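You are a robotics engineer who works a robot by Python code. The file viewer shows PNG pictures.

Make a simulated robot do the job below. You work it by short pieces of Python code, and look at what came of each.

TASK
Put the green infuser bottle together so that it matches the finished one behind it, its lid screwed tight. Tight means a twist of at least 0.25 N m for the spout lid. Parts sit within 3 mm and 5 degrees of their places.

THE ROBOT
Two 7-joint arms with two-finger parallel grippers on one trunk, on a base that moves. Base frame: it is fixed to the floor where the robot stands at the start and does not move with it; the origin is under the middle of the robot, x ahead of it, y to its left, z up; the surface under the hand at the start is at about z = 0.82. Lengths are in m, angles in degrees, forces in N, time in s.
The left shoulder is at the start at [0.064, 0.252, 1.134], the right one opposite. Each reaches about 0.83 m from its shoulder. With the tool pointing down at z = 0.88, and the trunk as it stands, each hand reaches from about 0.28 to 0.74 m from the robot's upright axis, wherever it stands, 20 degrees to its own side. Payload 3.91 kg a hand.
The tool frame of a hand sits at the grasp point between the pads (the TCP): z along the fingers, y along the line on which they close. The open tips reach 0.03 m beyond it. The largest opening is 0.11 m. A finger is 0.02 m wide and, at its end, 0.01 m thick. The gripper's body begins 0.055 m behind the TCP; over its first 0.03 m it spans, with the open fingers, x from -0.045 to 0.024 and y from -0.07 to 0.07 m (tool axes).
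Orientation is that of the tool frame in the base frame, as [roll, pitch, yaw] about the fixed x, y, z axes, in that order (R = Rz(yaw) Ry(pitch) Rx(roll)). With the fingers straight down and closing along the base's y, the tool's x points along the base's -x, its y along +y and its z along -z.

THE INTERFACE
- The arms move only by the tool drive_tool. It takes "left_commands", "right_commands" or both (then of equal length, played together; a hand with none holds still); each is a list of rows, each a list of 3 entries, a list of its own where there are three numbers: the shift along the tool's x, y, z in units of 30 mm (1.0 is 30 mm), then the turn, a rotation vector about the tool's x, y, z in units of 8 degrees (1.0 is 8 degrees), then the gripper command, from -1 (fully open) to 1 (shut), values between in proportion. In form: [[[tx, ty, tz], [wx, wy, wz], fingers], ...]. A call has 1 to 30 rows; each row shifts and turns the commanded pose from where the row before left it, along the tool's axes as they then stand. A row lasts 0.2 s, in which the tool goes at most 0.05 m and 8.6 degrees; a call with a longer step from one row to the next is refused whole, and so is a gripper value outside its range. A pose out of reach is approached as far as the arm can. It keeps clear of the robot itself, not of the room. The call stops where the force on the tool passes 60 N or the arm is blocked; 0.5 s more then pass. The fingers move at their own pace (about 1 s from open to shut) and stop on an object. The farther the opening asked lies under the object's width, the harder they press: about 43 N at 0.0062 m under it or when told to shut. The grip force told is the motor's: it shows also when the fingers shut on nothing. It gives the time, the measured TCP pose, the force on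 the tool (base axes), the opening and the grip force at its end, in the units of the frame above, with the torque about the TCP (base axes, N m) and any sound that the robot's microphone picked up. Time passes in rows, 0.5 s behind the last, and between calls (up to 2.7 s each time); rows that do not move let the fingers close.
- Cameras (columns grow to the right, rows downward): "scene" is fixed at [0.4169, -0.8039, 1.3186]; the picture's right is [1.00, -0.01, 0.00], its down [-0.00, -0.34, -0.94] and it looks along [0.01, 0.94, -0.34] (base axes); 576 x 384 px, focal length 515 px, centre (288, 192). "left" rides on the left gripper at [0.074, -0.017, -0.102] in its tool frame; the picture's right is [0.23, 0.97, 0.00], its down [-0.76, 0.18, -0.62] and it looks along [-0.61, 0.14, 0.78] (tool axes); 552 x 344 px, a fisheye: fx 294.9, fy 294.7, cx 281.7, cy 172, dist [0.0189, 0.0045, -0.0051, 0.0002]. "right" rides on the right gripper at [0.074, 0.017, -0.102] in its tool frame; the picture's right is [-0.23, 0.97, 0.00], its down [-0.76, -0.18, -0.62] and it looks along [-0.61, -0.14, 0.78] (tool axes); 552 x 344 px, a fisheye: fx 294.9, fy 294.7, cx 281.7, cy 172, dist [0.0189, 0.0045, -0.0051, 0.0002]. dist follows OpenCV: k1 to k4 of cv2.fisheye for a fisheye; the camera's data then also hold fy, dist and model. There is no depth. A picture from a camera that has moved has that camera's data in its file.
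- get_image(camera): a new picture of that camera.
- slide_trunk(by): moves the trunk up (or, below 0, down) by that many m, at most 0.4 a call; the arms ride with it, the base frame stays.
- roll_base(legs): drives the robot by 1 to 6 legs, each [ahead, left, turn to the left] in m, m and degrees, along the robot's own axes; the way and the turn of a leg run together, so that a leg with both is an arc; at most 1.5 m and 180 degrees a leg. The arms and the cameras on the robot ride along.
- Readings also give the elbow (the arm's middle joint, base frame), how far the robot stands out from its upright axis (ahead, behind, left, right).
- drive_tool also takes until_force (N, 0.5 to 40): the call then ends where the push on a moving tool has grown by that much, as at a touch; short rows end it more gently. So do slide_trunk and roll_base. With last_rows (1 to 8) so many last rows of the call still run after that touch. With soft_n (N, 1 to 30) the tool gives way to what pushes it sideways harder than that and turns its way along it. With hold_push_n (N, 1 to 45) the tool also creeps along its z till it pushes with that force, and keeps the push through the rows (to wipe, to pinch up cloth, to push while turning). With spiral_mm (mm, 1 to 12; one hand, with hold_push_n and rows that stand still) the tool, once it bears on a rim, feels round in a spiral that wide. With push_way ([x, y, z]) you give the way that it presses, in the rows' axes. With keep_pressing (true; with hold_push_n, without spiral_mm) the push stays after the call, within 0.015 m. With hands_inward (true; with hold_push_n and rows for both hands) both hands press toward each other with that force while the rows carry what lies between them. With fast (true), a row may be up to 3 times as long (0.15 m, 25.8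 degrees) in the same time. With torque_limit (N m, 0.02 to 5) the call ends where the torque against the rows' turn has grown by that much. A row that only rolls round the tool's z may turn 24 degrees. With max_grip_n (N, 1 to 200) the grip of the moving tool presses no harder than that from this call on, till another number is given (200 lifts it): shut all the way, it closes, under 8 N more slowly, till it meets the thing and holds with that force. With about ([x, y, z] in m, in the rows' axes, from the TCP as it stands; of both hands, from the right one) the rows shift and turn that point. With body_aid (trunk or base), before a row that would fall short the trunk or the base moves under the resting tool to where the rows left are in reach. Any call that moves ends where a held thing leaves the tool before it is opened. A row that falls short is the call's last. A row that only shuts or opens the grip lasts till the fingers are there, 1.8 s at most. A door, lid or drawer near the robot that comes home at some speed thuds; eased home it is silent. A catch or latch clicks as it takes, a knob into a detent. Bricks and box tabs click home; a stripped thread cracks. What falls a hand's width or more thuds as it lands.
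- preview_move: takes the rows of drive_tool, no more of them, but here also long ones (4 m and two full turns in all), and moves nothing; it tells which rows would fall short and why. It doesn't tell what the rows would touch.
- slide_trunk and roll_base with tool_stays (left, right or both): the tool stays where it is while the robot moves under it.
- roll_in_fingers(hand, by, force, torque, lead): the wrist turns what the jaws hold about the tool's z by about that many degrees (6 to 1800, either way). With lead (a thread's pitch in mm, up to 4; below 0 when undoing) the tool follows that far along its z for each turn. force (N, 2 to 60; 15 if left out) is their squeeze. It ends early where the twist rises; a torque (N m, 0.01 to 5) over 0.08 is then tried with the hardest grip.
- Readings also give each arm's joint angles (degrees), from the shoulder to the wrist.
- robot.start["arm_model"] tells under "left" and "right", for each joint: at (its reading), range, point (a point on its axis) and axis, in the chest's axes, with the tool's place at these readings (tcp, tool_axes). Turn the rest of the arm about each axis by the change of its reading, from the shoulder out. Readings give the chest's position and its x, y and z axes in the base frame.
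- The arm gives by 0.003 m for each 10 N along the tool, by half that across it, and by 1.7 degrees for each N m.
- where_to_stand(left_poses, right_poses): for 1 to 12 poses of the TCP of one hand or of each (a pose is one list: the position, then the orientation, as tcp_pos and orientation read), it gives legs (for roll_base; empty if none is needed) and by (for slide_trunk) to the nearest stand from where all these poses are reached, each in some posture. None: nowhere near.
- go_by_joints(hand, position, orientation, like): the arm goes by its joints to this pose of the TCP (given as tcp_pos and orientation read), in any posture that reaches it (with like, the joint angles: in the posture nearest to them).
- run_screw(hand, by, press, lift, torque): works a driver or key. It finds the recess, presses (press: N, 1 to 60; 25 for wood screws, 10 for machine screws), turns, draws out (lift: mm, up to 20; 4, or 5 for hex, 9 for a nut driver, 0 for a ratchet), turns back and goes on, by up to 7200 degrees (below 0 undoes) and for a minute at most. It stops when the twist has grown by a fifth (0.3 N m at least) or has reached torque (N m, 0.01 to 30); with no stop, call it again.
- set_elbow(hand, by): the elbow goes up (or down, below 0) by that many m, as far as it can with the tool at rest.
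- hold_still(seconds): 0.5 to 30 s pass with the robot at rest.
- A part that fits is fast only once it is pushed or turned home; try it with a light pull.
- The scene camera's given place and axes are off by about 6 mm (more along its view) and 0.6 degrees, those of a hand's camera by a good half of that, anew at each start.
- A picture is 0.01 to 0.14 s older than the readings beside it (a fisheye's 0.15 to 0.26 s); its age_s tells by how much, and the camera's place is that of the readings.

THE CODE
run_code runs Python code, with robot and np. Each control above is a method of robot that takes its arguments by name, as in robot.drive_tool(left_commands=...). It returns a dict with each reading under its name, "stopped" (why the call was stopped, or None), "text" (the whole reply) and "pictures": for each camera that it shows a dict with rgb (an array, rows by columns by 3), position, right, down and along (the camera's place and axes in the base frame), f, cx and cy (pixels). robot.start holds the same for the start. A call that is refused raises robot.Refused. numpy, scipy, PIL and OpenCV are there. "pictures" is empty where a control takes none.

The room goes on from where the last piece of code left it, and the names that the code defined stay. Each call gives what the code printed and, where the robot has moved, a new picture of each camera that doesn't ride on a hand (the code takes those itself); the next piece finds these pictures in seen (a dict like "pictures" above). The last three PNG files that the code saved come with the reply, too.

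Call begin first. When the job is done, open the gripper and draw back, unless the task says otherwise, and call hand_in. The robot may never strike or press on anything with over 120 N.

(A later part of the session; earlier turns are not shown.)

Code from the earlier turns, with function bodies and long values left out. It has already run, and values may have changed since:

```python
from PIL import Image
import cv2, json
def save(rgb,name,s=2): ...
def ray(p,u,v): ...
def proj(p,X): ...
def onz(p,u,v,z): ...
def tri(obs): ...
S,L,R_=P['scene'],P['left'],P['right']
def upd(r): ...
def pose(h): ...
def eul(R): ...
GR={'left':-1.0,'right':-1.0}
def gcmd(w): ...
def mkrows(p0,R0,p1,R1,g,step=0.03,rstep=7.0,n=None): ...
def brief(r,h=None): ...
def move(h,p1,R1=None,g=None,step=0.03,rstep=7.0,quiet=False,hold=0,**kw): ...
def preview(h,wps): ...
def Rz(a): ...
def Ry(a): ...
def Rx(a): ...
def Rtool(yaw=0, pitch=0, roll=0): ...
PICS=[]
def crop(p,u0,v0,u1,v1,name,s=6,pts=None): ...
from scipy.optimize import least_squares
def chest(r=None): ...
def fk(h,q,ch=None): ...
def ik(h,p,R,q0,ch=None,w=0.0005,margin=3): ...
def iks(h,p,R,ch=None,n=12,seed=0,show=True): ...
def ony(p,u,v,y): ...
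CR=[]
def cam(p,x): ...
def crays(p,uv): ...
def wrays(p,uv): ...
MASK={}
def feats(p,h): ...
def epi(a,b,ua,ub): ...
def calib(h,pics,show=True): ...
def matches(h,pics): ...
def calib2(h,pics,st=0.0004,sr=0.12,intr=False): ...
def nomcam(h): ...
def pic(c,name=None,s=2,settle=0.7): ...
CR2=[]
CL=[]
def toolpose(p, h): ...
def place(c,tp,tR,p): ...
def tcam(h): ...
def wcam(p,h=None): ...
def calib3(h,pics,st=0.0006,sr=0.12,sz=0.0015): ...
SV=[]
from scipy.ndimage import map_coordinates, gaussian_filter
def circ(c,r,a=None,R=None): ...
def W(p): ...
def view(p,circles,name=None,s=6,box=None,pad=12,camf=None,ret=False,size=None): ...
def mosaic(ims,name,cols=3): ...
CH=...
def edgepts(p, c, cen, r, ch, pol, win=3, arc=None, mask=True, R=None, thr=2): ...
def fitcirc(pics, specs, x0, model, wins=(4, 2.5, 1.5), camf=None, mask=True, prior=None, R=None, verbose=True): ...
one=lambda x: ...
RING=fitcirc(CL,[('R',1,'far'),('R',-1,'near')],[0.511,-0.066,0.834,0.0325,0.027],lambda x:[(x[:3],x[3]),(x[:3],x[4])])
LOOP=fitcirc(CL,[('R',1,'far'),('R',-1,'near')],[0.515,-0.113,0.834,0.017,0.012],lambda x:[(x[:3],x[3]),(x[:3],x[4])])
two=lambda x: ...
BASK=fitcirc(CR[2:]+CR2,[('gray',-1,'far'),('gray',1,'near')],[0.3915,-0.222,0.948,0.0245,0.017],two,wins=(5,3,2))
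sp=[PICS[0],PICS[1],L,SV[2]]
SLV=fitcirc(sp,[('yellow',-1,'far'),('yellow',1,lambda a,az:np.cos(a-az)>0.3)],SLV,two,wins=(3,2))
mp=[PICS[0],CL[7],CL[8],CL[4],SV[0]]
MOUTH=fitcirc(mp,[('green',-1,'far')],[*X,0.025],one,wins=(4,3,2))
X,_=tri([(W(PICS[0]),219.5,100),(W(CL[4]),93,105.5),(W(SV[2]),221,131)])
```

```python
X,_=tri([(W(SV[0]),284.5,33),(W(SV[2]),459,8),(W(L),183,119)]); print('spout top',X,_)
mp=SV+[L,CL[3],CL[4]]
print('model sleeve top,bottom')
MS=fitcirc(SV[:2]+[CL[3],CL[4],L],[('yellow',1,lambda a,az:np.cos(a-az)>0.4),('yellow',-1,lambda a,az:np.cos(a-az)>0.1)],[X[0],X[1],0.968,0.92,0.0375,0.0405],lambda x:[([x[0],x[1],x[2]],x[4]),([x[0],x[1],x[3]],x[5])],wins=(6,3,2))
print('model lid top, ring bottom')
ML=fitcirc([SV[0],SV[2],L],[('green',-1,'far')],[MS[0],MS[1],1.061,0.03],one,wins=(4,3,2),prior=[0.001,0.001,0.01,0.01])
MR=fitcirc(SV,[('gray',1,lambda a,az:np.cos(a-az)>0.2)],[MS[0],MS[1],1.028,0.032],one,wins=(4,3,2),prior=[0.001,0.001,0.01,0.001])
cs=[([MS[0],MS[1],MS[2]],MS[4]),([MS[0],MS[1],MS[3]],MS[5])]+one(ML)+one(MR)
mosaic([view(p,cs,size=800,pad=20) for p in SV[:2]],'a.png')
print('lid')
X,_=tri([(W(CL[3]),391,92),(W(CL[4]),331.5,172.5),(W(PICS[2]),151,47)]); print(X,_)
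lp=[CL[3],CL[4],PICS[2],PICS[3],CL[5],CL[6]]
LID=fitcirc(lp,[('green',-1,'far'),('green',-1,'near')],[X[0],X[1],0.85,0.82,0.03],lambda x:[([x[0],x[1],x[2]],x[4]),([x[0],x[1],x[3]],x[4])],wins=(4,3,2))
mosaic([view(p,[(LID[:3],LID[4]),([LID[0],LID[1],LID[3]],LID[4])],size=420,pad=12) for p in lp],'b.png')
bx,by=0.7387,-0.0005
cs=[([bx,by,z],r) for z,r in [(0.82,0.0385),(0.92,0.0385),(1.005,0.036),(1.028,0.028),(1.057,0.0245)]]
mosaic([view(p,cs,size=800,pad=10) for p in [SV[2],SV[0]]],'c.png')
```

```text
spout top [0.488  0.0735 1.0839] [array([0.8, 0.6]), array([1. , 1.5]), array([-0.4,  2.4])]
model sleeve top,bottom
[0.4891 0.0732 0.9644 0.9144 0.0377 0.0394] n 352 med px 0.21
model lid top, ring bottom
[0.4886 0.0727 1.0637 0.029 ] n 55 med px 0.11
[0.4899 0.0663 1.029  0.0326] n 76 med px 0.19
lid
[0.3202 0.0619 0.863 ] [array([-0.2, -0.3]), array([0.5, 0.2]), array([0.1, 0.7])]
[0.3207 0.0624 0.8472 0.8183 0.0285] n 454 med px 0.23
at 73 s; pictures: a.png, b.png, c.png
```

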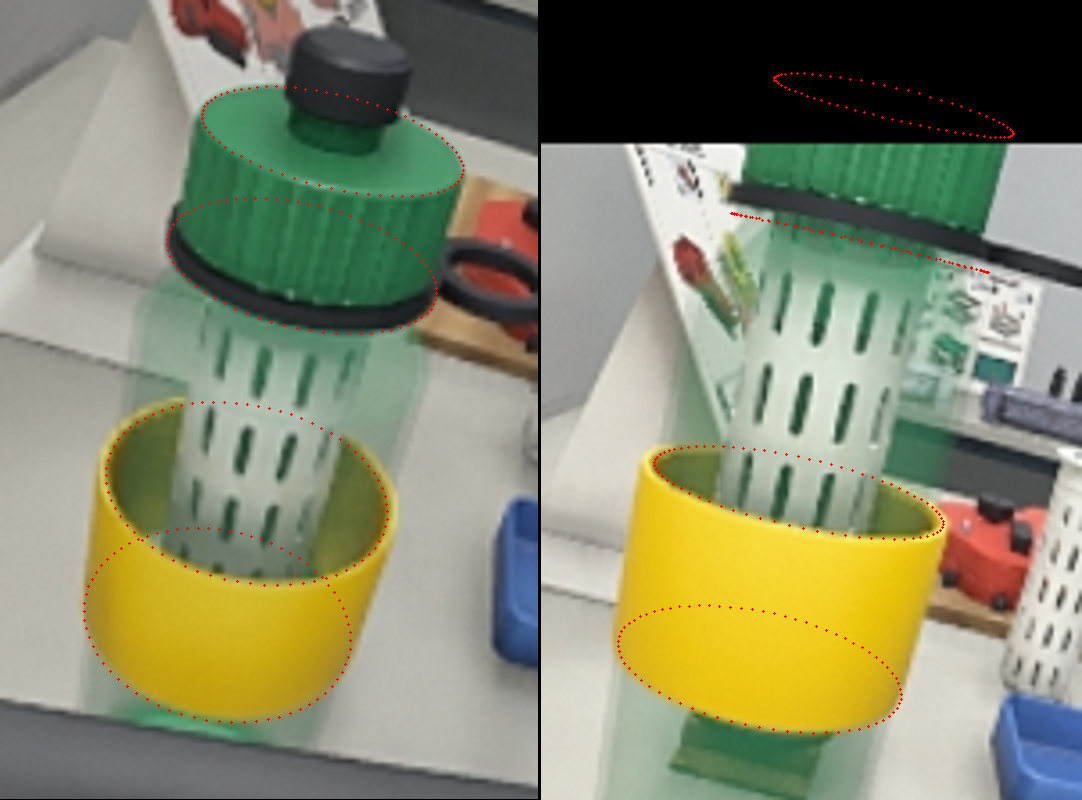

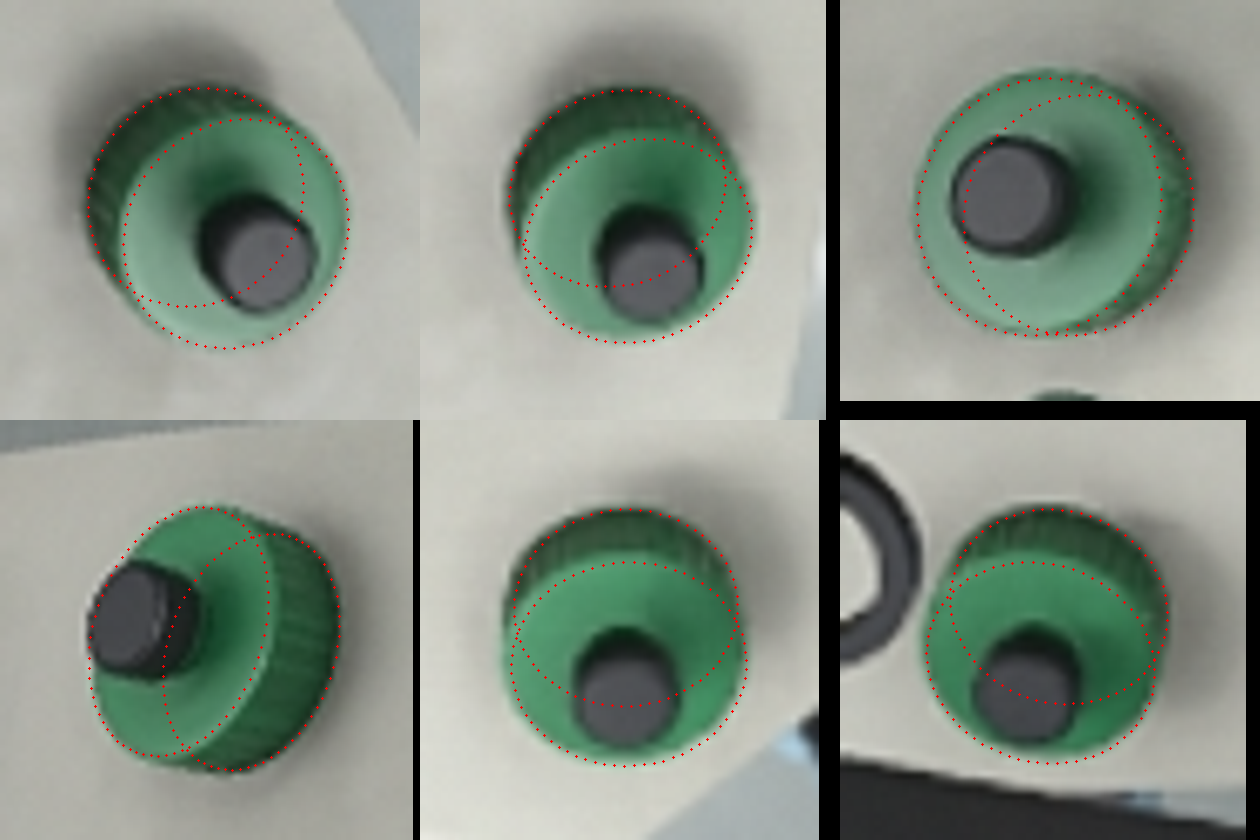

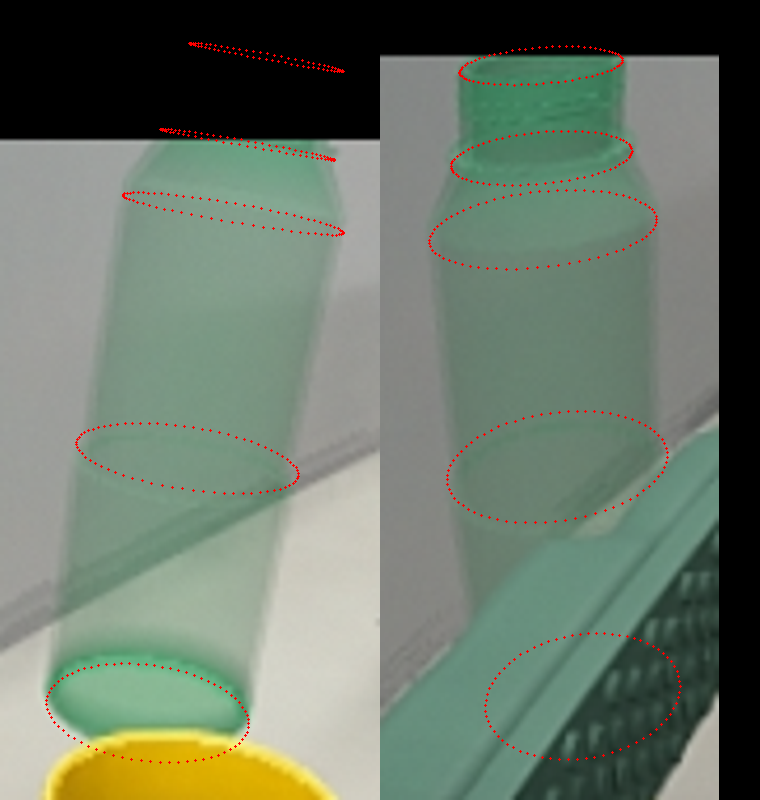

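```python
print('keyhole',tri([(W(PICS[0]),446,149),(W(PICS[1]),457,154),(S,446.5,164)]))
print('handle tip',tri([(W(PICS[0]),528,133),(W(PICS[1]),536,134),(S,409,135)]))
print('skirting', onz(W(PICS[2]),330,201,0.0),onz(W(PICS[2]),240,188,0.0),onz(W(PICS[3]),500,233,0.0))
print('table far corner',onz(W(PICS[0]),334,113,0.819))
move('left',[0.53,0.28,1.0],Rtool(-70,78,180))
r=upd(robot.roll_base(legs=[[0.06,0,0]])); print(r['text'])
```

```text
keyhole (array([0.8027, 0.3792, 0.9606]), [array([0.5, 1.9]), array([-0.7,  2.9]), array([-3.1,  1.4])])
handle tip (array([0.7456, 0.5056, 1.0059]), [array([ 1.1, -0.9]), array([-1.2,  0.7]), array([ 0.1, -0.2])])
skirting [0.8329 0.6632 0.    ] [0.8438 0.2335 0.    ] [0.6701 1.9875 0.    ]
table far corner [0.7946 0.2094 0.819 ]
left p [0.5305, 0.2815, 0.999] o [-179.6, -78.3, -70.1] F [-0.2, 0.9, -1.0] T [0.01, -0.01, -0.02] w 0.1101 g 0.0 q [102.0, 73.5, -88.2, 99.4, -10.9, 42.3, -94.7] el [0.183, 0.5621, 1.1033]
  >> left joints allow a turn about the tool's z of: [120.0, -290.0]
time_s: 77.7
left_tcp_pos: [0.578, 0.2798, 1.0009]
left_orientation: [-179.2, -78.3, -70.6]
left_contact_force: [0.4, 0.0, 0.5]
left_torque: [0.04, 0.01, -0.01]
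left_width: 0.1101
left_grasp_force: 0.0
left_joint angles: [102.0, 73.5, -88.2, 99.4, -10.9, 42.3, -94.8]
left_elbow: [0.2305, 0.5637, 1.1035]
right_tcp_pos: [0.3617, -0.3929, 1.1493]
right_orientation: [180.0, 2.3, -177.8]
right_contact_force: [0.7, -0.1, 0.4]
right_torque: [0.01, -0.01, -0.03]
right_width: 0.1101
right_grasp_force: 0.1
right_joint angles: [170.6, 82.6, -104.3, 125.4, -61.6, 115.1, -133.7]
right_elbow: [0.1605, -0.5794, 1.1891]
trunk travel left (down, up): [-0.398, 0.116]
robot x, y, heading: [0.0506, 0.0013, -0.1]
stands out: [0.602, 0.292, 0.627, 0.647]
chest position: [0.0936, 0.0004, 1.1434]
chest axes: [[0.8911, 0.0, -0.4539], [0.0, 1.0, 0.0], [0.4539, 0.0, 0.8911]]
stops so far: 1
stopped in leg 1: the robot was blocked (the scanner: something stands in the base's way); the commanded pose is now the measured one
at 78 s; pictures: scene
```

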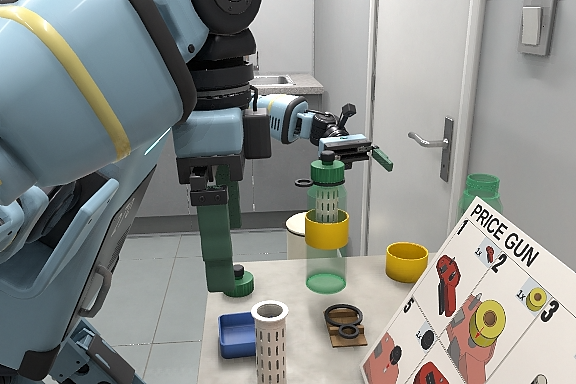

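```python
RS=Rtool(-65,72,180); zs=RS[:,2]
G=np.array([0.6533,0.1154,0.853])-0.006*zs
preview('left',[(G-0.08*zs+[0,0,0.02],RS),(G,RS),(G+[0,0,0.25],RS),([0.736,0.005,1.105],RS),([0.736,0.005,0.95],RS)])
move('left',G-0.09*zs+[0,0,0.03],RS)
a=pic('left','l0.png')
move('left',G-0.055*zs,RS,step=0.015,until_force=5)
b=pic('left','l1.png')
SL2=fitcirc([a,b,SV[2],PICS[0]],[('yellow',-1,'far'),('yellow',1,lambda a,az:np.cos(a-az)>0.3)],SLV,two,wins=(4,2))
mosaic([view(p,two(SL2),size=600) for p in (a,b)],'a.png')
```

```text
every row is in reach
left p [0.6152, 0.1968, 0.9112] o [180.0, -72.2, -65.2] F [0.0, -0.4, -0.9] T [0.01, 0.02, 0.03] w 0.1101 g 0.1 q [97.1, 59.3, -91.7, 96.5, -17.6, 24.6, -93.0] el [0.2945, 0.522, 1.0661]
  >> left joints allow a turn about the tool's z of: [110.0, -320.0] | stops so far: 1
pic 29 left [0.599  0.2709 1.0125]
left p [0.6279, 0.1713, 0.8768] o [179.6, -72.0, -64.6] F [0.3, 0.6, 0.5] T [-0.02, 0.03, -0.02] w 0.1101 g 0.1 q [94.5, 53.7, -92.3, 92.0, -14.1, 22.5, -98.3] el [0.3158, 0.5011, 1.0473]
STOPPED: stopped in row 4 (left hand): the force on the tool changed by as much as was asked; the commanded pose now lies on the row's line, as far along as the tool got
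  >> left joints allow a turn about the tool's z of: [110.0, -320.0] | stops so far: 1 | stopped in row 4 (left hand): the force on the tool changed by as much as was asked; the commanded pose now lies on the row's line, as far along as the tool got
pic 30 left [0.611  0.2462 0.9791]
[0.6538 0.1155 0.8679 0.0408 0.0365] n 148 med px 0.25
at 83 s; pictures: scene, l0.png, l1.png, a.png
```

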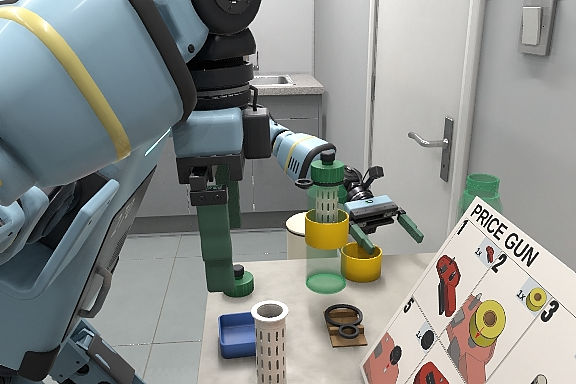

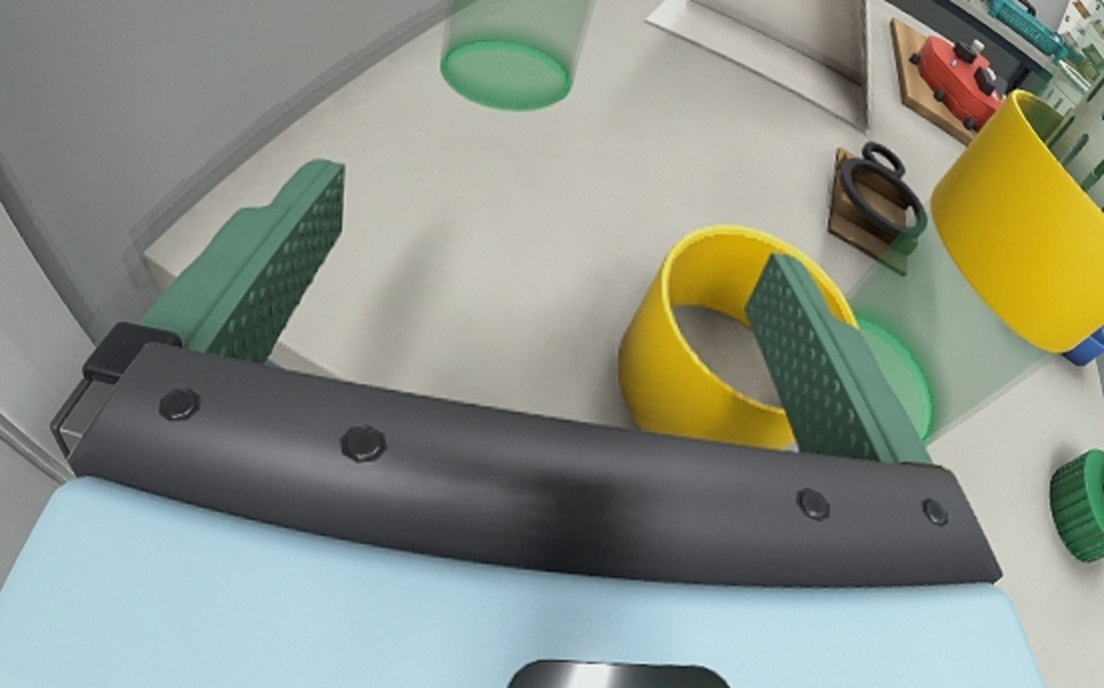

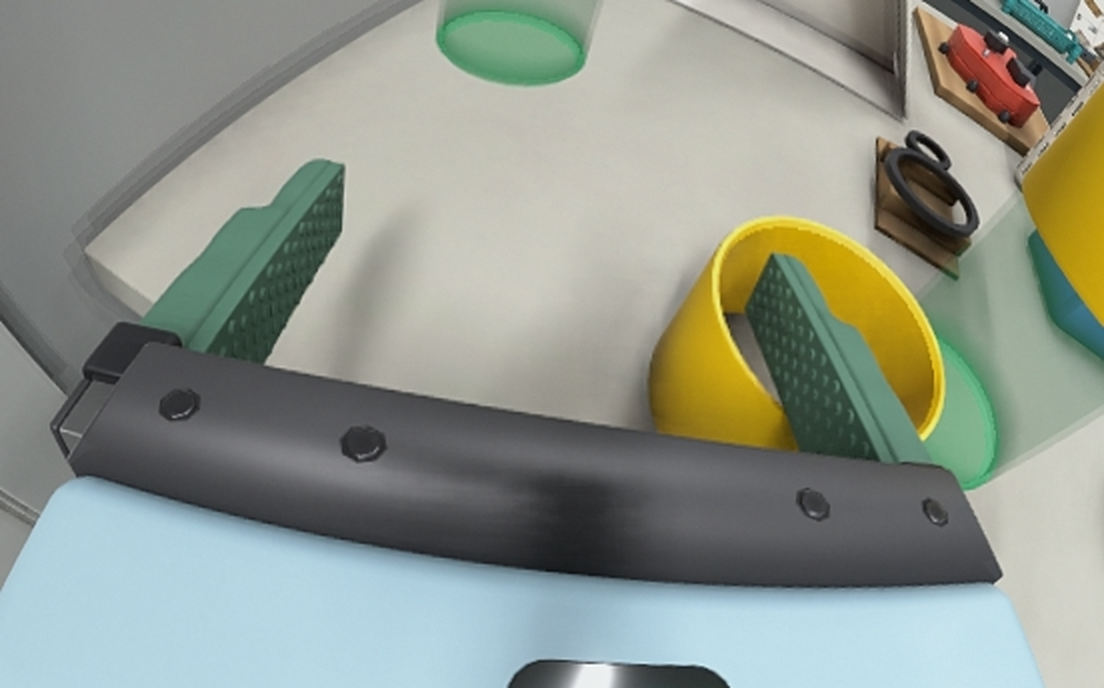

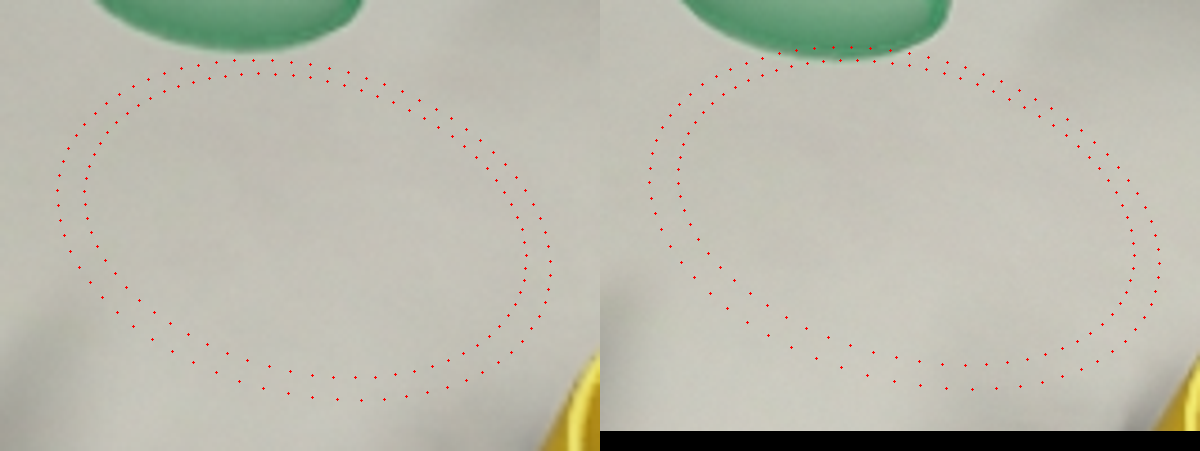

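```python
p0,R0=pose('left')
move('left',p0+[0,0,0.05],step=0.015)
c=pic('left','l0.png')
move('left',[0.62,0.21,0.96],Rtool(-85,65,180))
d=pic('left','l1.png')
S2=robot.get_image(camera='scene')['pictures']['scene']
print('sleeve guess',onz(W(a),378,160,0.868),onz(W(b),414,168,0.868),onz(S2,362,250,0.868))
mosaic([np.array(Image.fromarray(s['rgb']).crop((200,140,520,384)).resize((640,488),Image.BICUBIC)) for s in (S,S2)],'a.png')
```

```text
left p [0.6259, 0.1717, 0.9251] o [179.7, -72.0, -64.6] F [0.0, 0.5, 0.5] T [0.01, 0.0, 0.0] w 0.1101 g 0.0 q [102.9, 56.2, -96.2, 96.7, -16.9, 21.3, -90.1] el [0.314, 0.5136, 1.0787]
  >> left joints allow a turn about the tool's z of: [110.0, -320.0] | stops so far: 1
pic 31 left [0.6115 0.2467 1.0278]
left p [0.6198, 0.2125, 0.9618] o [179.8, -65.0, -85.1] F [-0.3, -0.2, -0.9] T [0.01, -0.03, -0.03] w 0.1101 g 0.1 q [114.6, 54.0, -101.6, 83.2, -21.1, 53.4, -88.9] el [0.33, 0.5047, 1.1148]
  >> left joints allow a turn about the tool's z of: [100.0, -290.0] | stops so far: 1
pic 32 left [0.6333 0.274  1.0707]
sleeve guess [0.5643 0.1254 0.868 ] [0.5639 0.1262 0.868 ] [0.5721 0.1117 0.868 ]
at 87 s; pictures: scene, l0.png, l1.png, a.png
```

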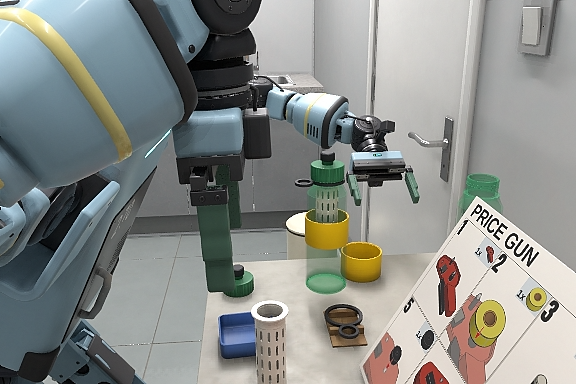

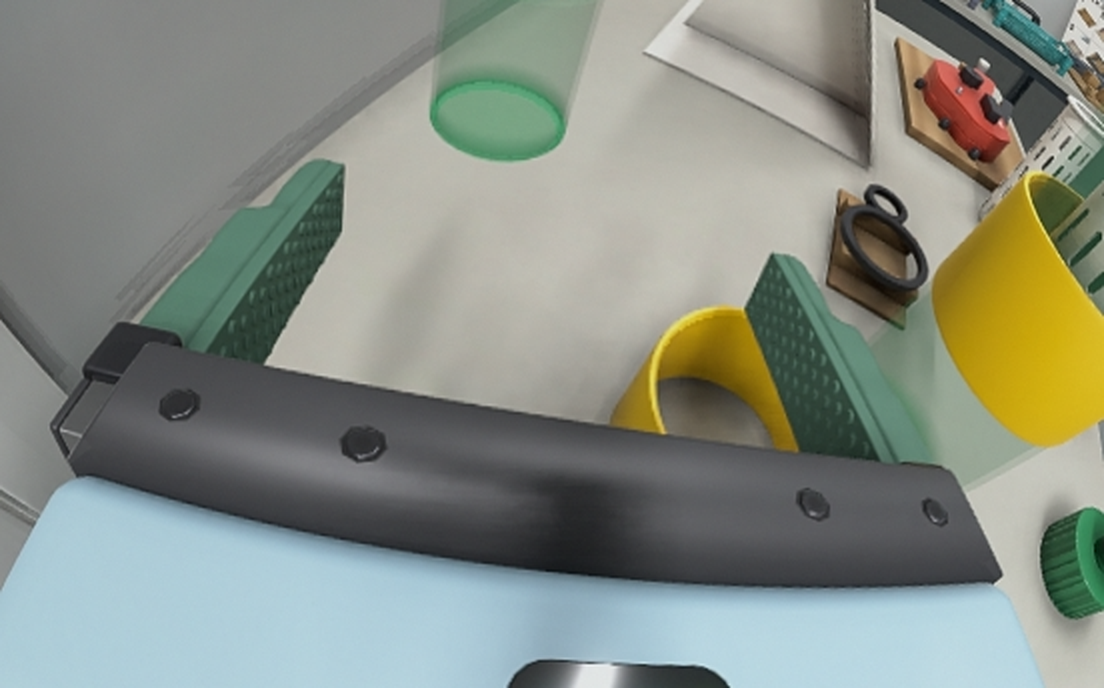

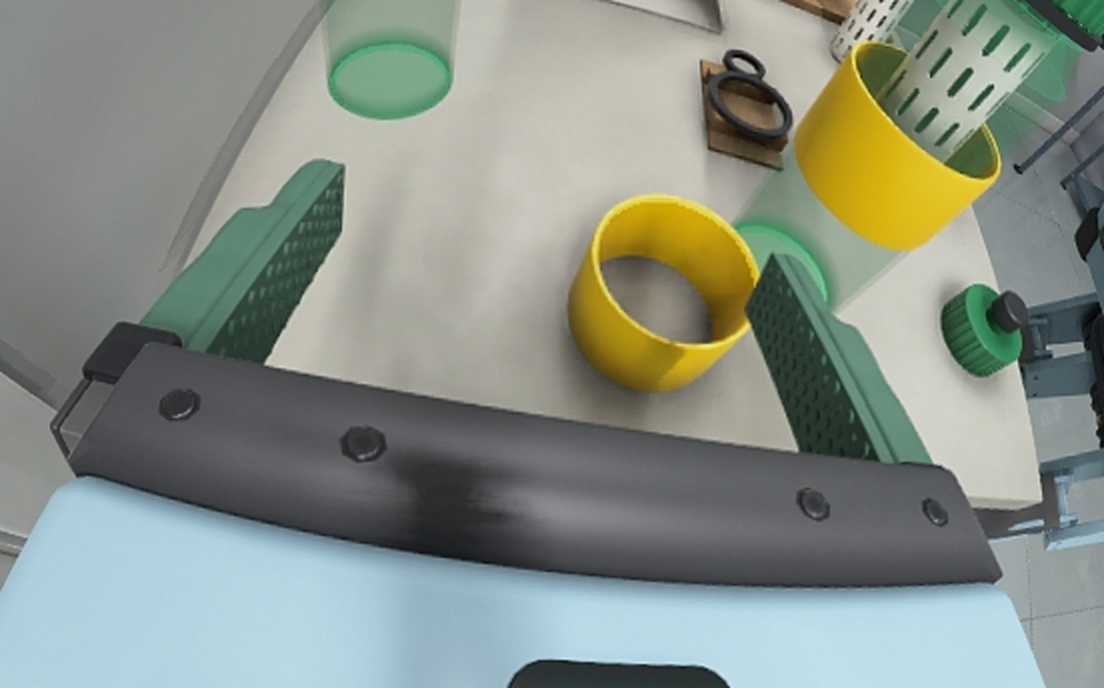

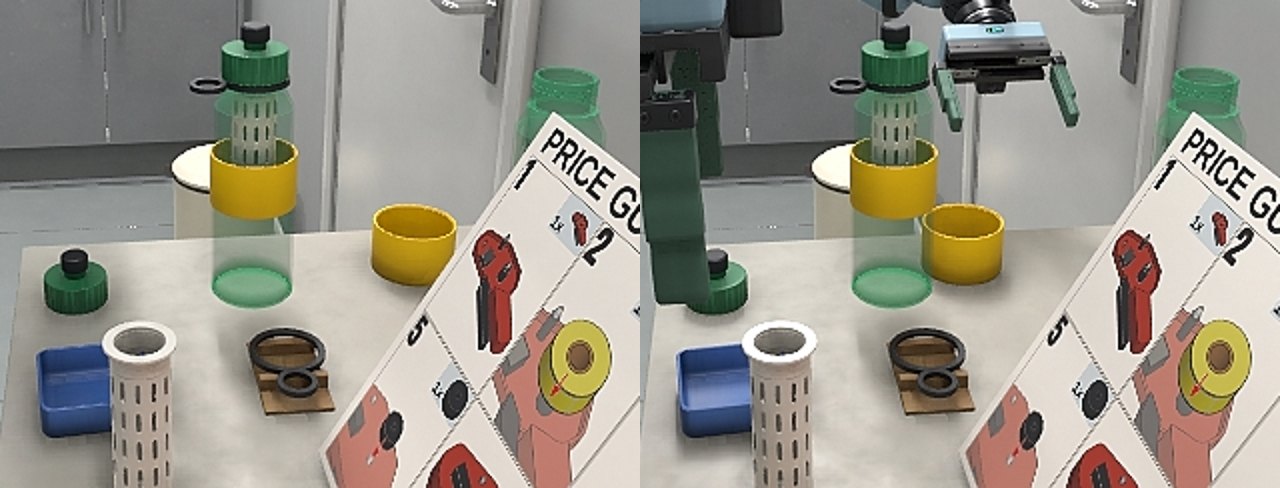

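```python
SLV=fitcirc([d,b,c],[('yellow',-1,'far'),('yellow',1,lambda a,az:np.cos(a-az)>0.3)],[0.564,0.126,0.868,0.0408,0.0365],two,wins=(5,3,2))
RS=Rtool(-110,72,180); zs=RS[:,2]
G=np.array([SLV[0],SLV[1],0.853])-0.008*zs
preview('left',[(G-0.09*zs+[0,0,0.03],RS),(G,RS),(G+[0.06,0.03,0.02],RS),([0.66,0.13,1.11],Rtool(-62,72,180)),([0.736,0.005,1.105],Rtool(-62,72,180)),([0.736,0.005,0.95],Rtool(-62,72,180))])
move('left',G-0.09*zs+[0,0,0.03],RS,g=gcmd(0.1))
a=pic('left','l0.png')
SL2=fitcirc([a],[('yellow',-1,'far'),('yellow',1,lambda a,az:np.cos(a-az)>0.3)],SLV,two,wins=(4,2),prior=[1,1,0.0005,0.0005,0.0005])
mosaic([view(p,two(SL2),size=600) for p in (a,d)],'a.png')
```

```text
[0.5628 0.1222 0.8707 0.0398 0.0374] n 141 med px 0.25
every row is in reach
left p [0.5959, 0.2089, 0.9113] o [-179.9, -72.2, -109.9] F [1.0, 0.9, -0.3] T [-0.04, 0.0, 0.0] w 0.1002 g 0.1 q [104.4, 41.9, -97.3, 61.4, -17.7, 83.9, -107.5] el [0.3732, 0.4512, 1.0674]
  >> left joints allow a turn about the tool's z of: [70.0, -300.0] | stops so far: 1
pic 33 left [0.6367 0.2723 1.0132]
[0.5642 0.1222 0.8707 0.0392 0.0381] n 72 med px 0.11
at 89 s; pictures: scene, l0.png, a.png
```

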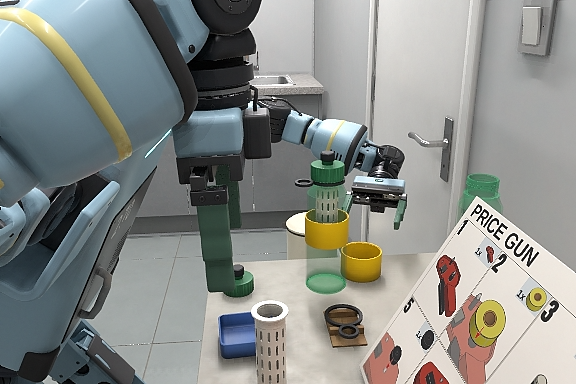

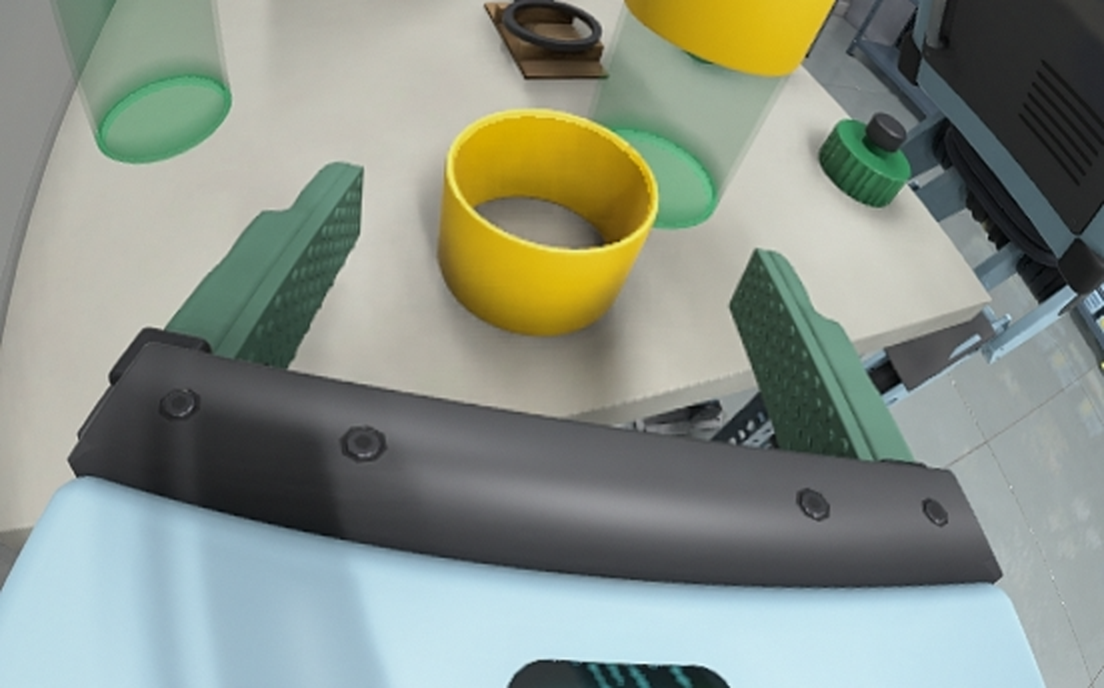

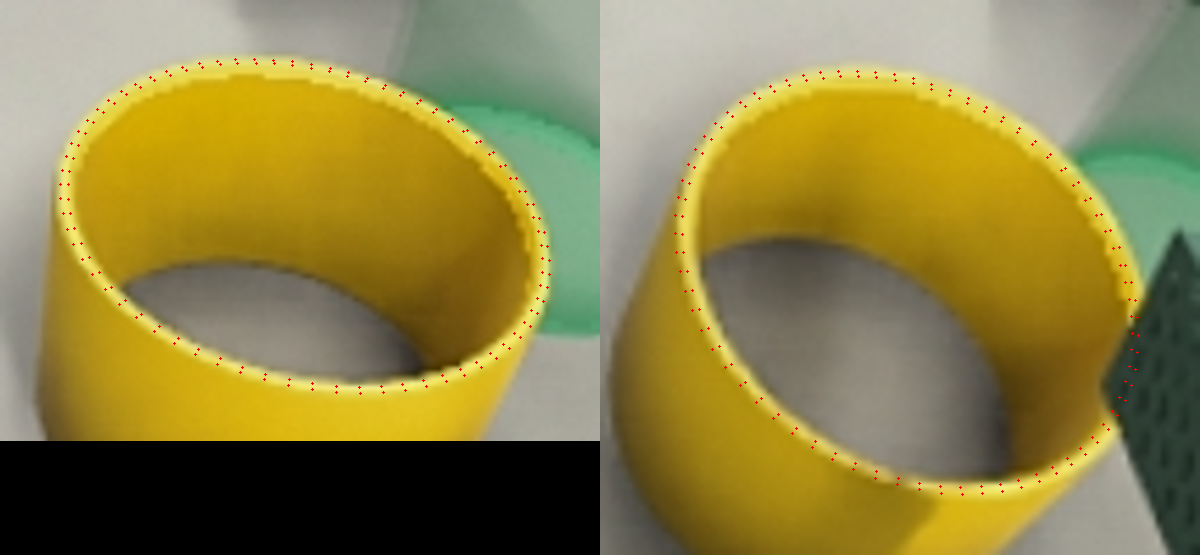

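```python
G=np.array([0.564,0.1222,0.854])-0.008*zs
move('left',G-0.055*zs,RS,step=0.015,until_force=4)
r=move('left',G,RS,step=0.015,until_force=4)
a=pic('left','l0.png')
```

```text
left p [0.582, 0.1798, 0.8743] o [179.6, -72.0, -110.0] F [0.0, -0.2, 0.3] T [-0.03, -0.02, 0.05] w 0.1002 g 0.1 q [100.6, 39.2, -98.1, 62.3, -18.5, 79.6, -110.0] el [0.3762, 0.4423, 1.0523]
  >> left joints allow a turn about the tool's z of: [70.0, -300.0] | stops so far: 1
left p [0.5694, 0.1293, 0.8558] o [179.5, -71.8, -109.5] F [-0.6, 0.0, -0.6] T [0.01, -0.01, 0.01] w 0.1002 g 0.0 q [99.1, 36.9, -99.1, 67.9, -18.4, 70.8, -109.3] el [0.3792, 0.4285, 1.0441]
  >> left joints allow a turn about the tool's z of: [70.0, -300.0] | stops so far: 1
pic 34 left [0.6101 0.1925 0.9584]
at 95 s; pictures: scene, l0.png
```

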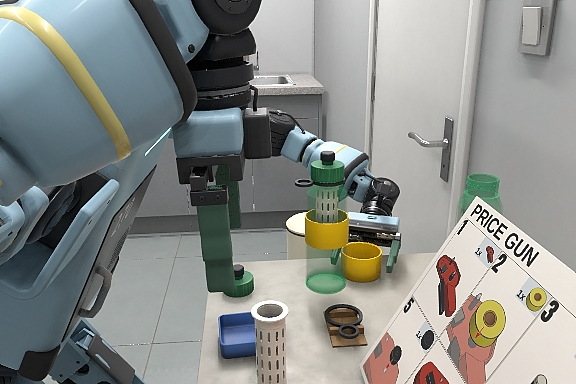

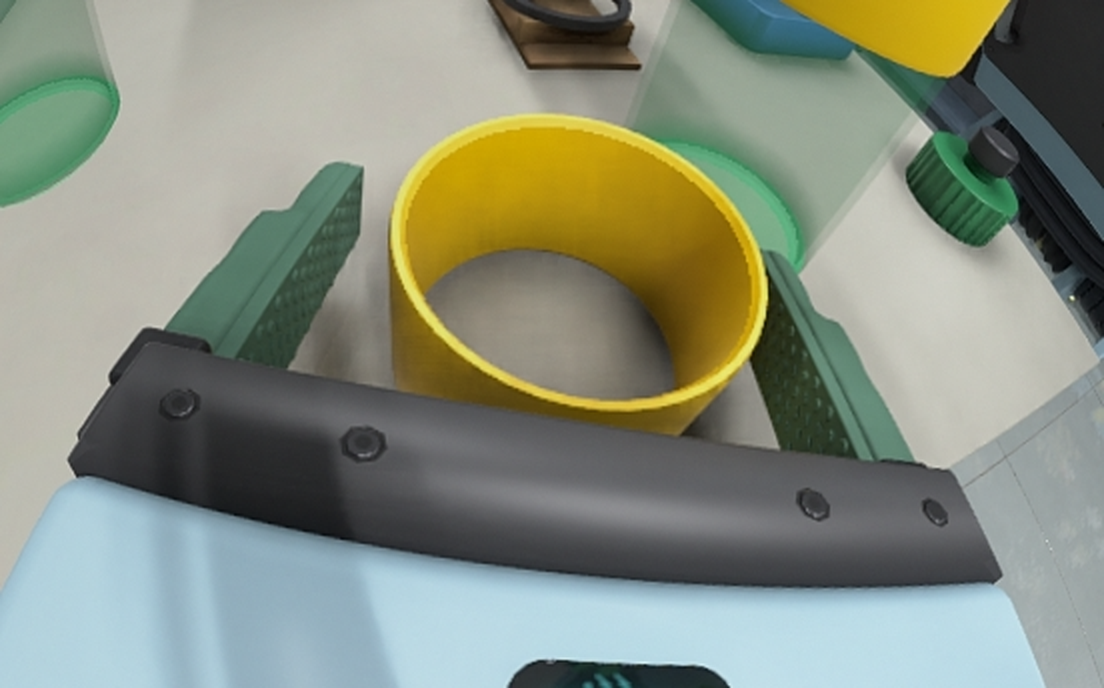

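```python
def grip(h,g,n=1,**kw):
    GR[h]=g; r=upd(robot.drive_tool(**{h+'_commands':[[[0,0,0],[0,0,0],g]]*n},**kw)); brief(r,h); return r
def rel(h,d,**kw):
    p0,R0=pose(h); return move(h,p0+np.array(d,float),R0,**kw)
rel('left',[-0.002,0,-0.001],quiet=True)
grip('left',1,3,max_grip_n=30)
a=pic('left',False)
rel('left',[0.003,0.003,0.012],step=0.006)
rel('left',[0.06,0.03,0.05],step=0.015)
b=pic('left','l0.png')
def tfit(p,h,specs,x0,model,R,wins=(4,2.5,1.5),prior=None,mask=None):
    return fitcirc([p],specs,x0,model,wins=wins,camf=lambda q:tcam(h),mask=mask,prior=prior,R=R)
tp,tR=toolpose(a,'left'); RU=tR.T   # world axes in the tool frame, sleeve upright
x0=np.r_[RU@(np.array([0.564,0.122,0.870])-tp),0.0402,0.0372]
for q in (a,b):
    xs=tfit(q,'left',[('B',1,'far'),('B',-1,'near')],x0,two,RU,prior=[1,1,1,0.0002,0.0002])
    print('in world axes rel TCP',RU.T@xs[:3])
def tview(p,h,circles,R,name=None,size=800,pad=15,box=None):
    c=tcam(h); uv=np.vstack([proj(c,circ(cc,r,None,R)) for cc,r in circles])
    if box is None: box=(int(uv[:,0].min()-pad),int(uv[:,1].min()-pad),int(uv[:,0].max()+pad),int(uv[:,1].max()+pad))
    u0,v0,u1,v1=box; s=size/max(u1-u0,v1-v0)
    im=np.array(Image.fromarray(p['rgb']).crop(box).resize((int((u1-u0)*s),int((v1-v0)*s)),Image.BICUBIC))
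    for (u,v) in uv: cv2.circle(im,(int(round((u+0.5-u0)*s)),int(round((v+0.5-v0)*s))),1,(255,0,0),-1)
    if name: Image.fromarray(im).save(name)
    return im
tview(b,'left',two(xs)+[(xs[:3]-RU[:,2]*0.05,xs[4])],RU,'a.png',1000);
```

```text
left p [0.5668, 0.1294, 0.855] o [179.5, -71.8, -109.5] F [0.6, 0.4, 0.2] T [0.04, 0.0, 0.01] w 0.0786 g 25.3 q [99.0, 37.2, -99.2, 68.5, -18.5, 70.4, -109.3] el [0.3813, 0.4304, 1.0414]
  >> left joints allow a turn about the tool's z of: [70.0, -300.0] | stops so far: 1
pic 35 left [0.6088 0.1918 0.9573]
left p [0.5677, 0.1304, 0.867] o [179.5, -71.8, -109.4] F [-0.2, 0.8, -0.1] T [0.0, 0.0, -0.01] w 0.0786 g 25.9 q [100.1, 37.9, -98.8, 69.4, -18.7, 70.8, -108.0] el [0.38, 0.4327, 1.046]
  >> left joints allow a turn about the tool's z of: [70.0, -300.0] | stops so far: 1
left p [0.6275, 0.1605, 0.9189] o [179.5, -71.8, -109.4] F [-0.3, -0.4, -0.2] T [0.03, 0.0, 0.03] w 0.0786 g 25.9 q [104.4, 31.7, -96.0, 50.7, -18.0, 85.3, -105.7] el [0.4022, 0.4024, 1.065]
  >> left joints allow a turn about the tool's z of: [70.0, -290.0] | stops so far: 1
pic 36 left [0.6699 0.226  1.0201]
[ 0.0165 -0.0001  0.0036  0.0389  0.0373] n 74 med px 0.23
in world axes rel TCP [-0.0028 -0.0081  0.0145]
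[ 0.0167 -0.0004  0.0026  0.0388  0.0373] n 68 med px 0.22
in world axes rel TCP [-0.0022 -0.0074  0.015 ]
at 101 s; pictures: scene, l0.png, a.png
```

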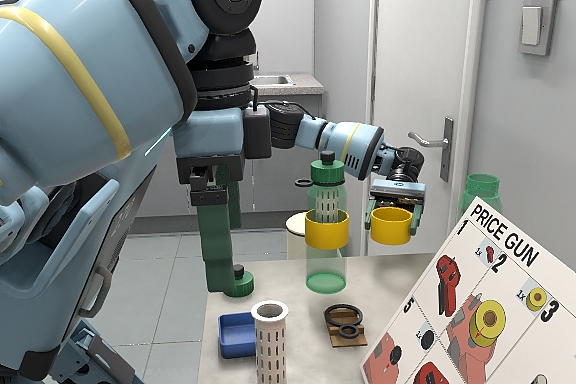

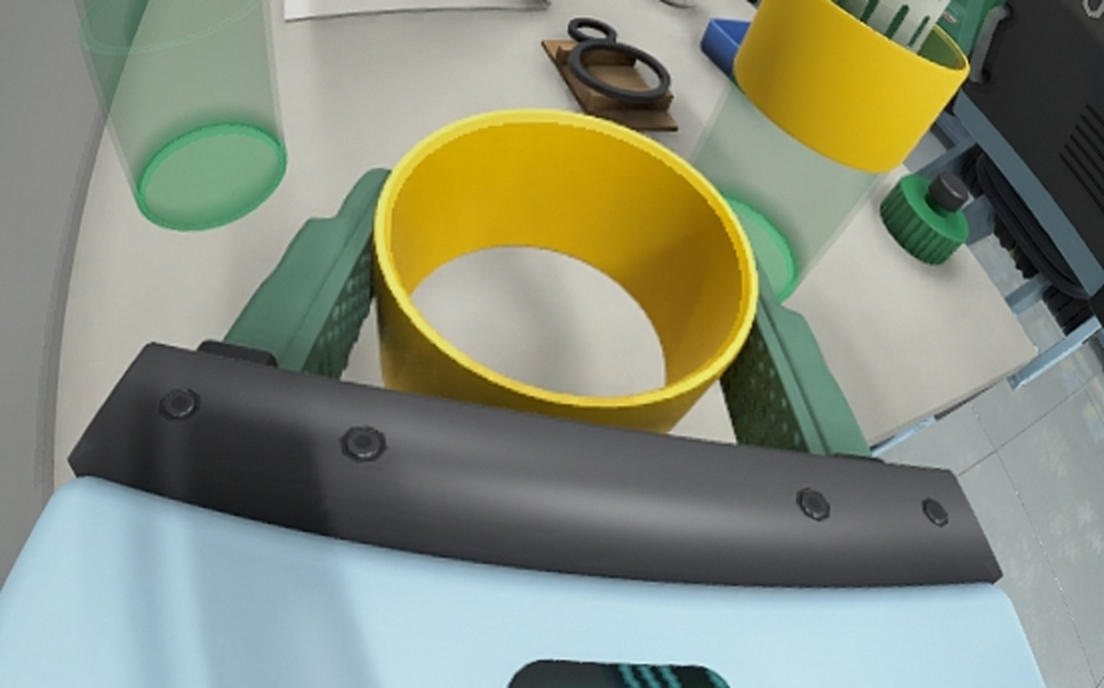

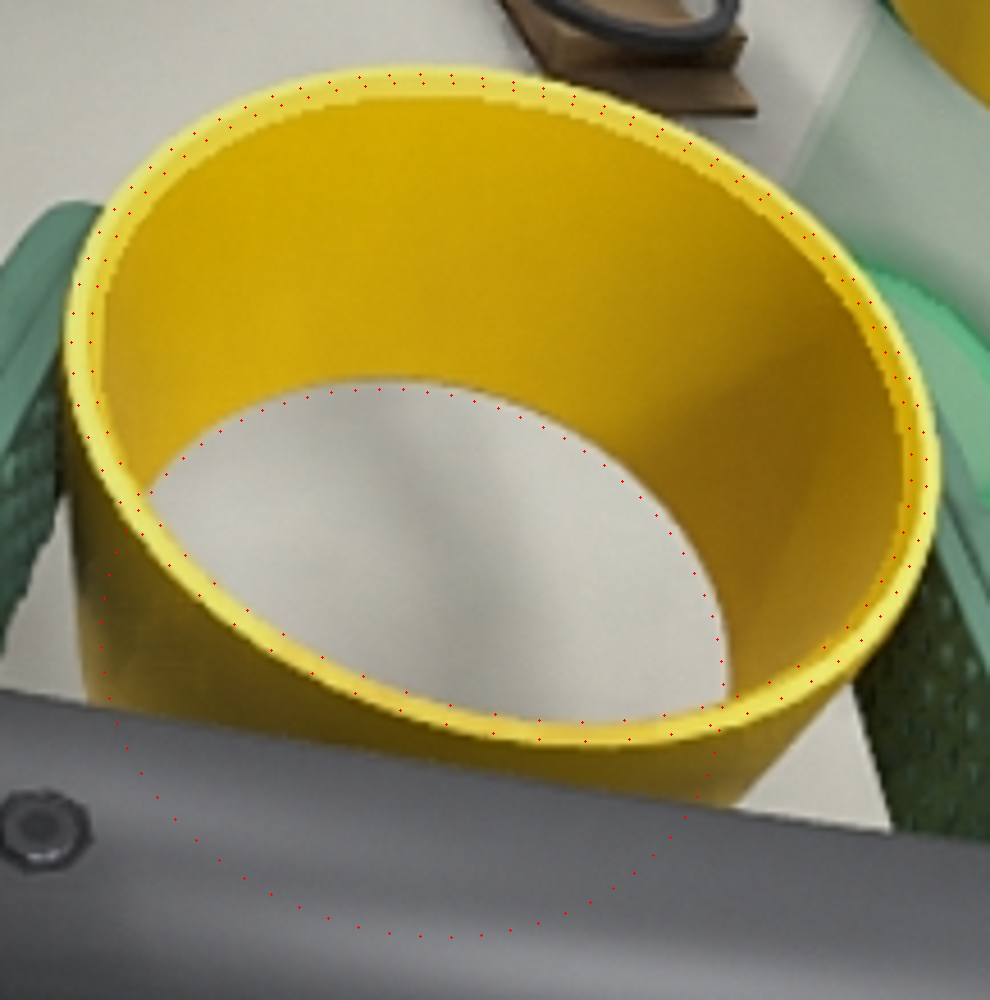

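```python
for q in (a,b):
    up=RU[:,2]
    x1=tfit(q,'left',[('yellow',-1,lambda a,az:np.cos(a-az)<-0.3),('gray',-1,lambda a,az:np.cos(a-az)>0.0)],np.r_[xs[:3],0.0398],lambda x:[(x[:3],x[3]),(x[:3],x[3])],RU,prior=[1,1,1,0.00002])
    x2=tfit(q,'left',[('yellow',1,lambda a,az:np.cos(a-az)<-0.3)],np.r_[x1[:3]-up*0.05,0.0375],one,RU,prior=[1,1,1,0.00002])
    print(RU.T@x1[:3],RU.T@x2[:3])
STOP=x1[:3].copy(); SUP=RU[:,2].copy()
RB=Rtool(-62,71.8,180)
move('left',[0.66,0.14,1.0],Rtool(-80,71.8,180),step=0.02)
move('left',[0.69,0.092,1.09],RB,step=0.02)
e=pic('left','l0.png')
print('sleeve axis',pose('left')[1]@SUP)
```

```text
[0.017  0.     0.003  0.0398] n 84 med px 0.11
[-0.0296 -0.0001  0.019   0.0375] n 40 med px 0.07
[-0.0028 -0.0077  0.0152] [-0.003  -0.0082 -0.0341]
[0.0169 0.     0.003  0.0398] n 84 med px 0.11
[-0.029  -0.0002  0.0177  0.0375] n 40 med px 0.05
[-0.0028 -0.0077  0.0151] [-0.0025 -0.0073 -0.033 ]
left p [0.6624, 0.1415, 0.999] o [-179.6, -72.1, -80.6] F [-0.7, -0.6, -0.5] T [0.01, -0.01, -0.03] w 0.0786 g 25.6 q [112.9, 45.4, -96.7, 80.1, -16.8, 44.5, -86.1] el [0.3663, 0.4663, 1.1099]
  >> left joints allow a turn about the tool's z of: [100.0, -290.0] | stops so far: 1
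left p [0.6885, 0.0915, 1.09] o [-179.9, -71.6, -61.8] F [1.1, -0.8, -0.7] T [0.01, -0.01, 0.04] w 0.0786 g 25.8 q [132.7, 41.3, -110.2, 90.7, -20.1, 17.3, -62.0] el [0.3755, 0.4508, 1.1956]
  >> left joints allow a turn about the tool's z of: [140.0, -290.0] | stops so far: 1
pic 37 left [0.6696 0.1649 1.1918]
sleeve axis [-0.0025 -0.0024  1.    ]
at 105 s; pictures: scene, l0.png
```

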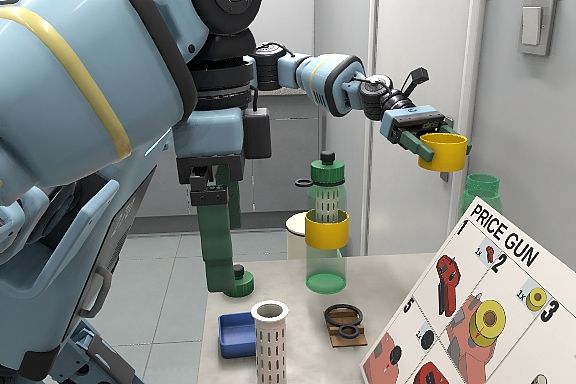

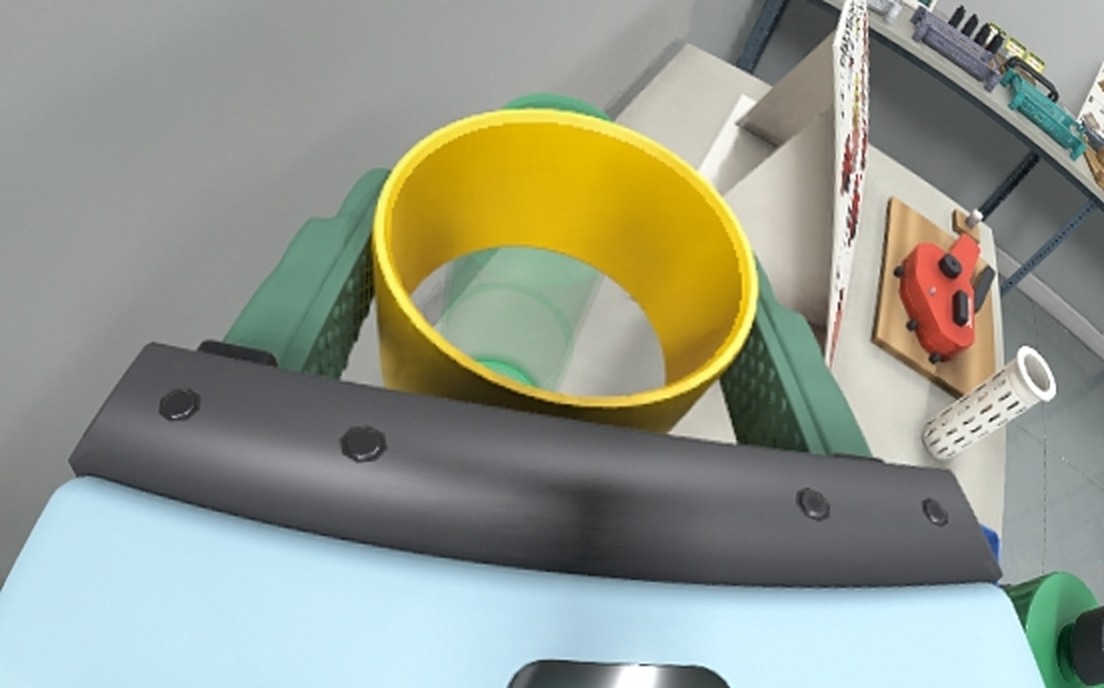

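```python
def levelR(R,up):
    v=R@up; ax=np.cross(v,[0,0,1.]); return cv2.Rodrigues(ax)[0]@R
RB=levelR(RB,SUP)
B=np.array([0.7388,-0.0003])
def slv_tcp(zbot,xy): return np.r_[xy,zbot+0.05]-RB@STOP
move('left',slv_tcp(1.072,B+[-0.03,0.055]),RB,step=0.02)
e=pic('left',False)
move('left',slv_tcp(1.068,B),RB,step=0.015,until_force=3)
f=pic('left','l0.png')
mosaic([view(p,one(MOUTH),size=600,pad=30) for p in (e,f)],'a.png')
```

```text
left p [0.7069, 0.0607, 1.1062] o [-179.8, -71.6, -62.2] F [-0.1, 1.0, -0.4] T [0.0, 0.0, 0.0] w 0.0786 g 25.6 q [133.8, 35.3, -110.1, 85.3, -19.7, 17.7, -59.5] el [0.3915, 0.4232, 1.2048]
  >> left joints allow a turn about the tool's z of: [140.0, -290.0] | stops so far: 1
pic 38 left [0.6867 0.1347 1.208 ]
left p [0.7334, 0.0067, 1.1034] o [-179.9, -71.7, -61.9] F [-0.2, -0.6, -0.9] T [0.01, 0.01, 0.01] w 0.0786 g 25.9 q [131.2, 25.3, -108.5, 75.1, -19.7, 17.9, -58.2] el [0.417, 0.3685, 1.1972]
  >> left joints allow a turn about the tool's z of: [140.0, -290.0] | stops so far: 1
pic 39 left [0.7134 0.0798 1.2068]
at 110 s; pictures: scene, l0.png, a.png
```

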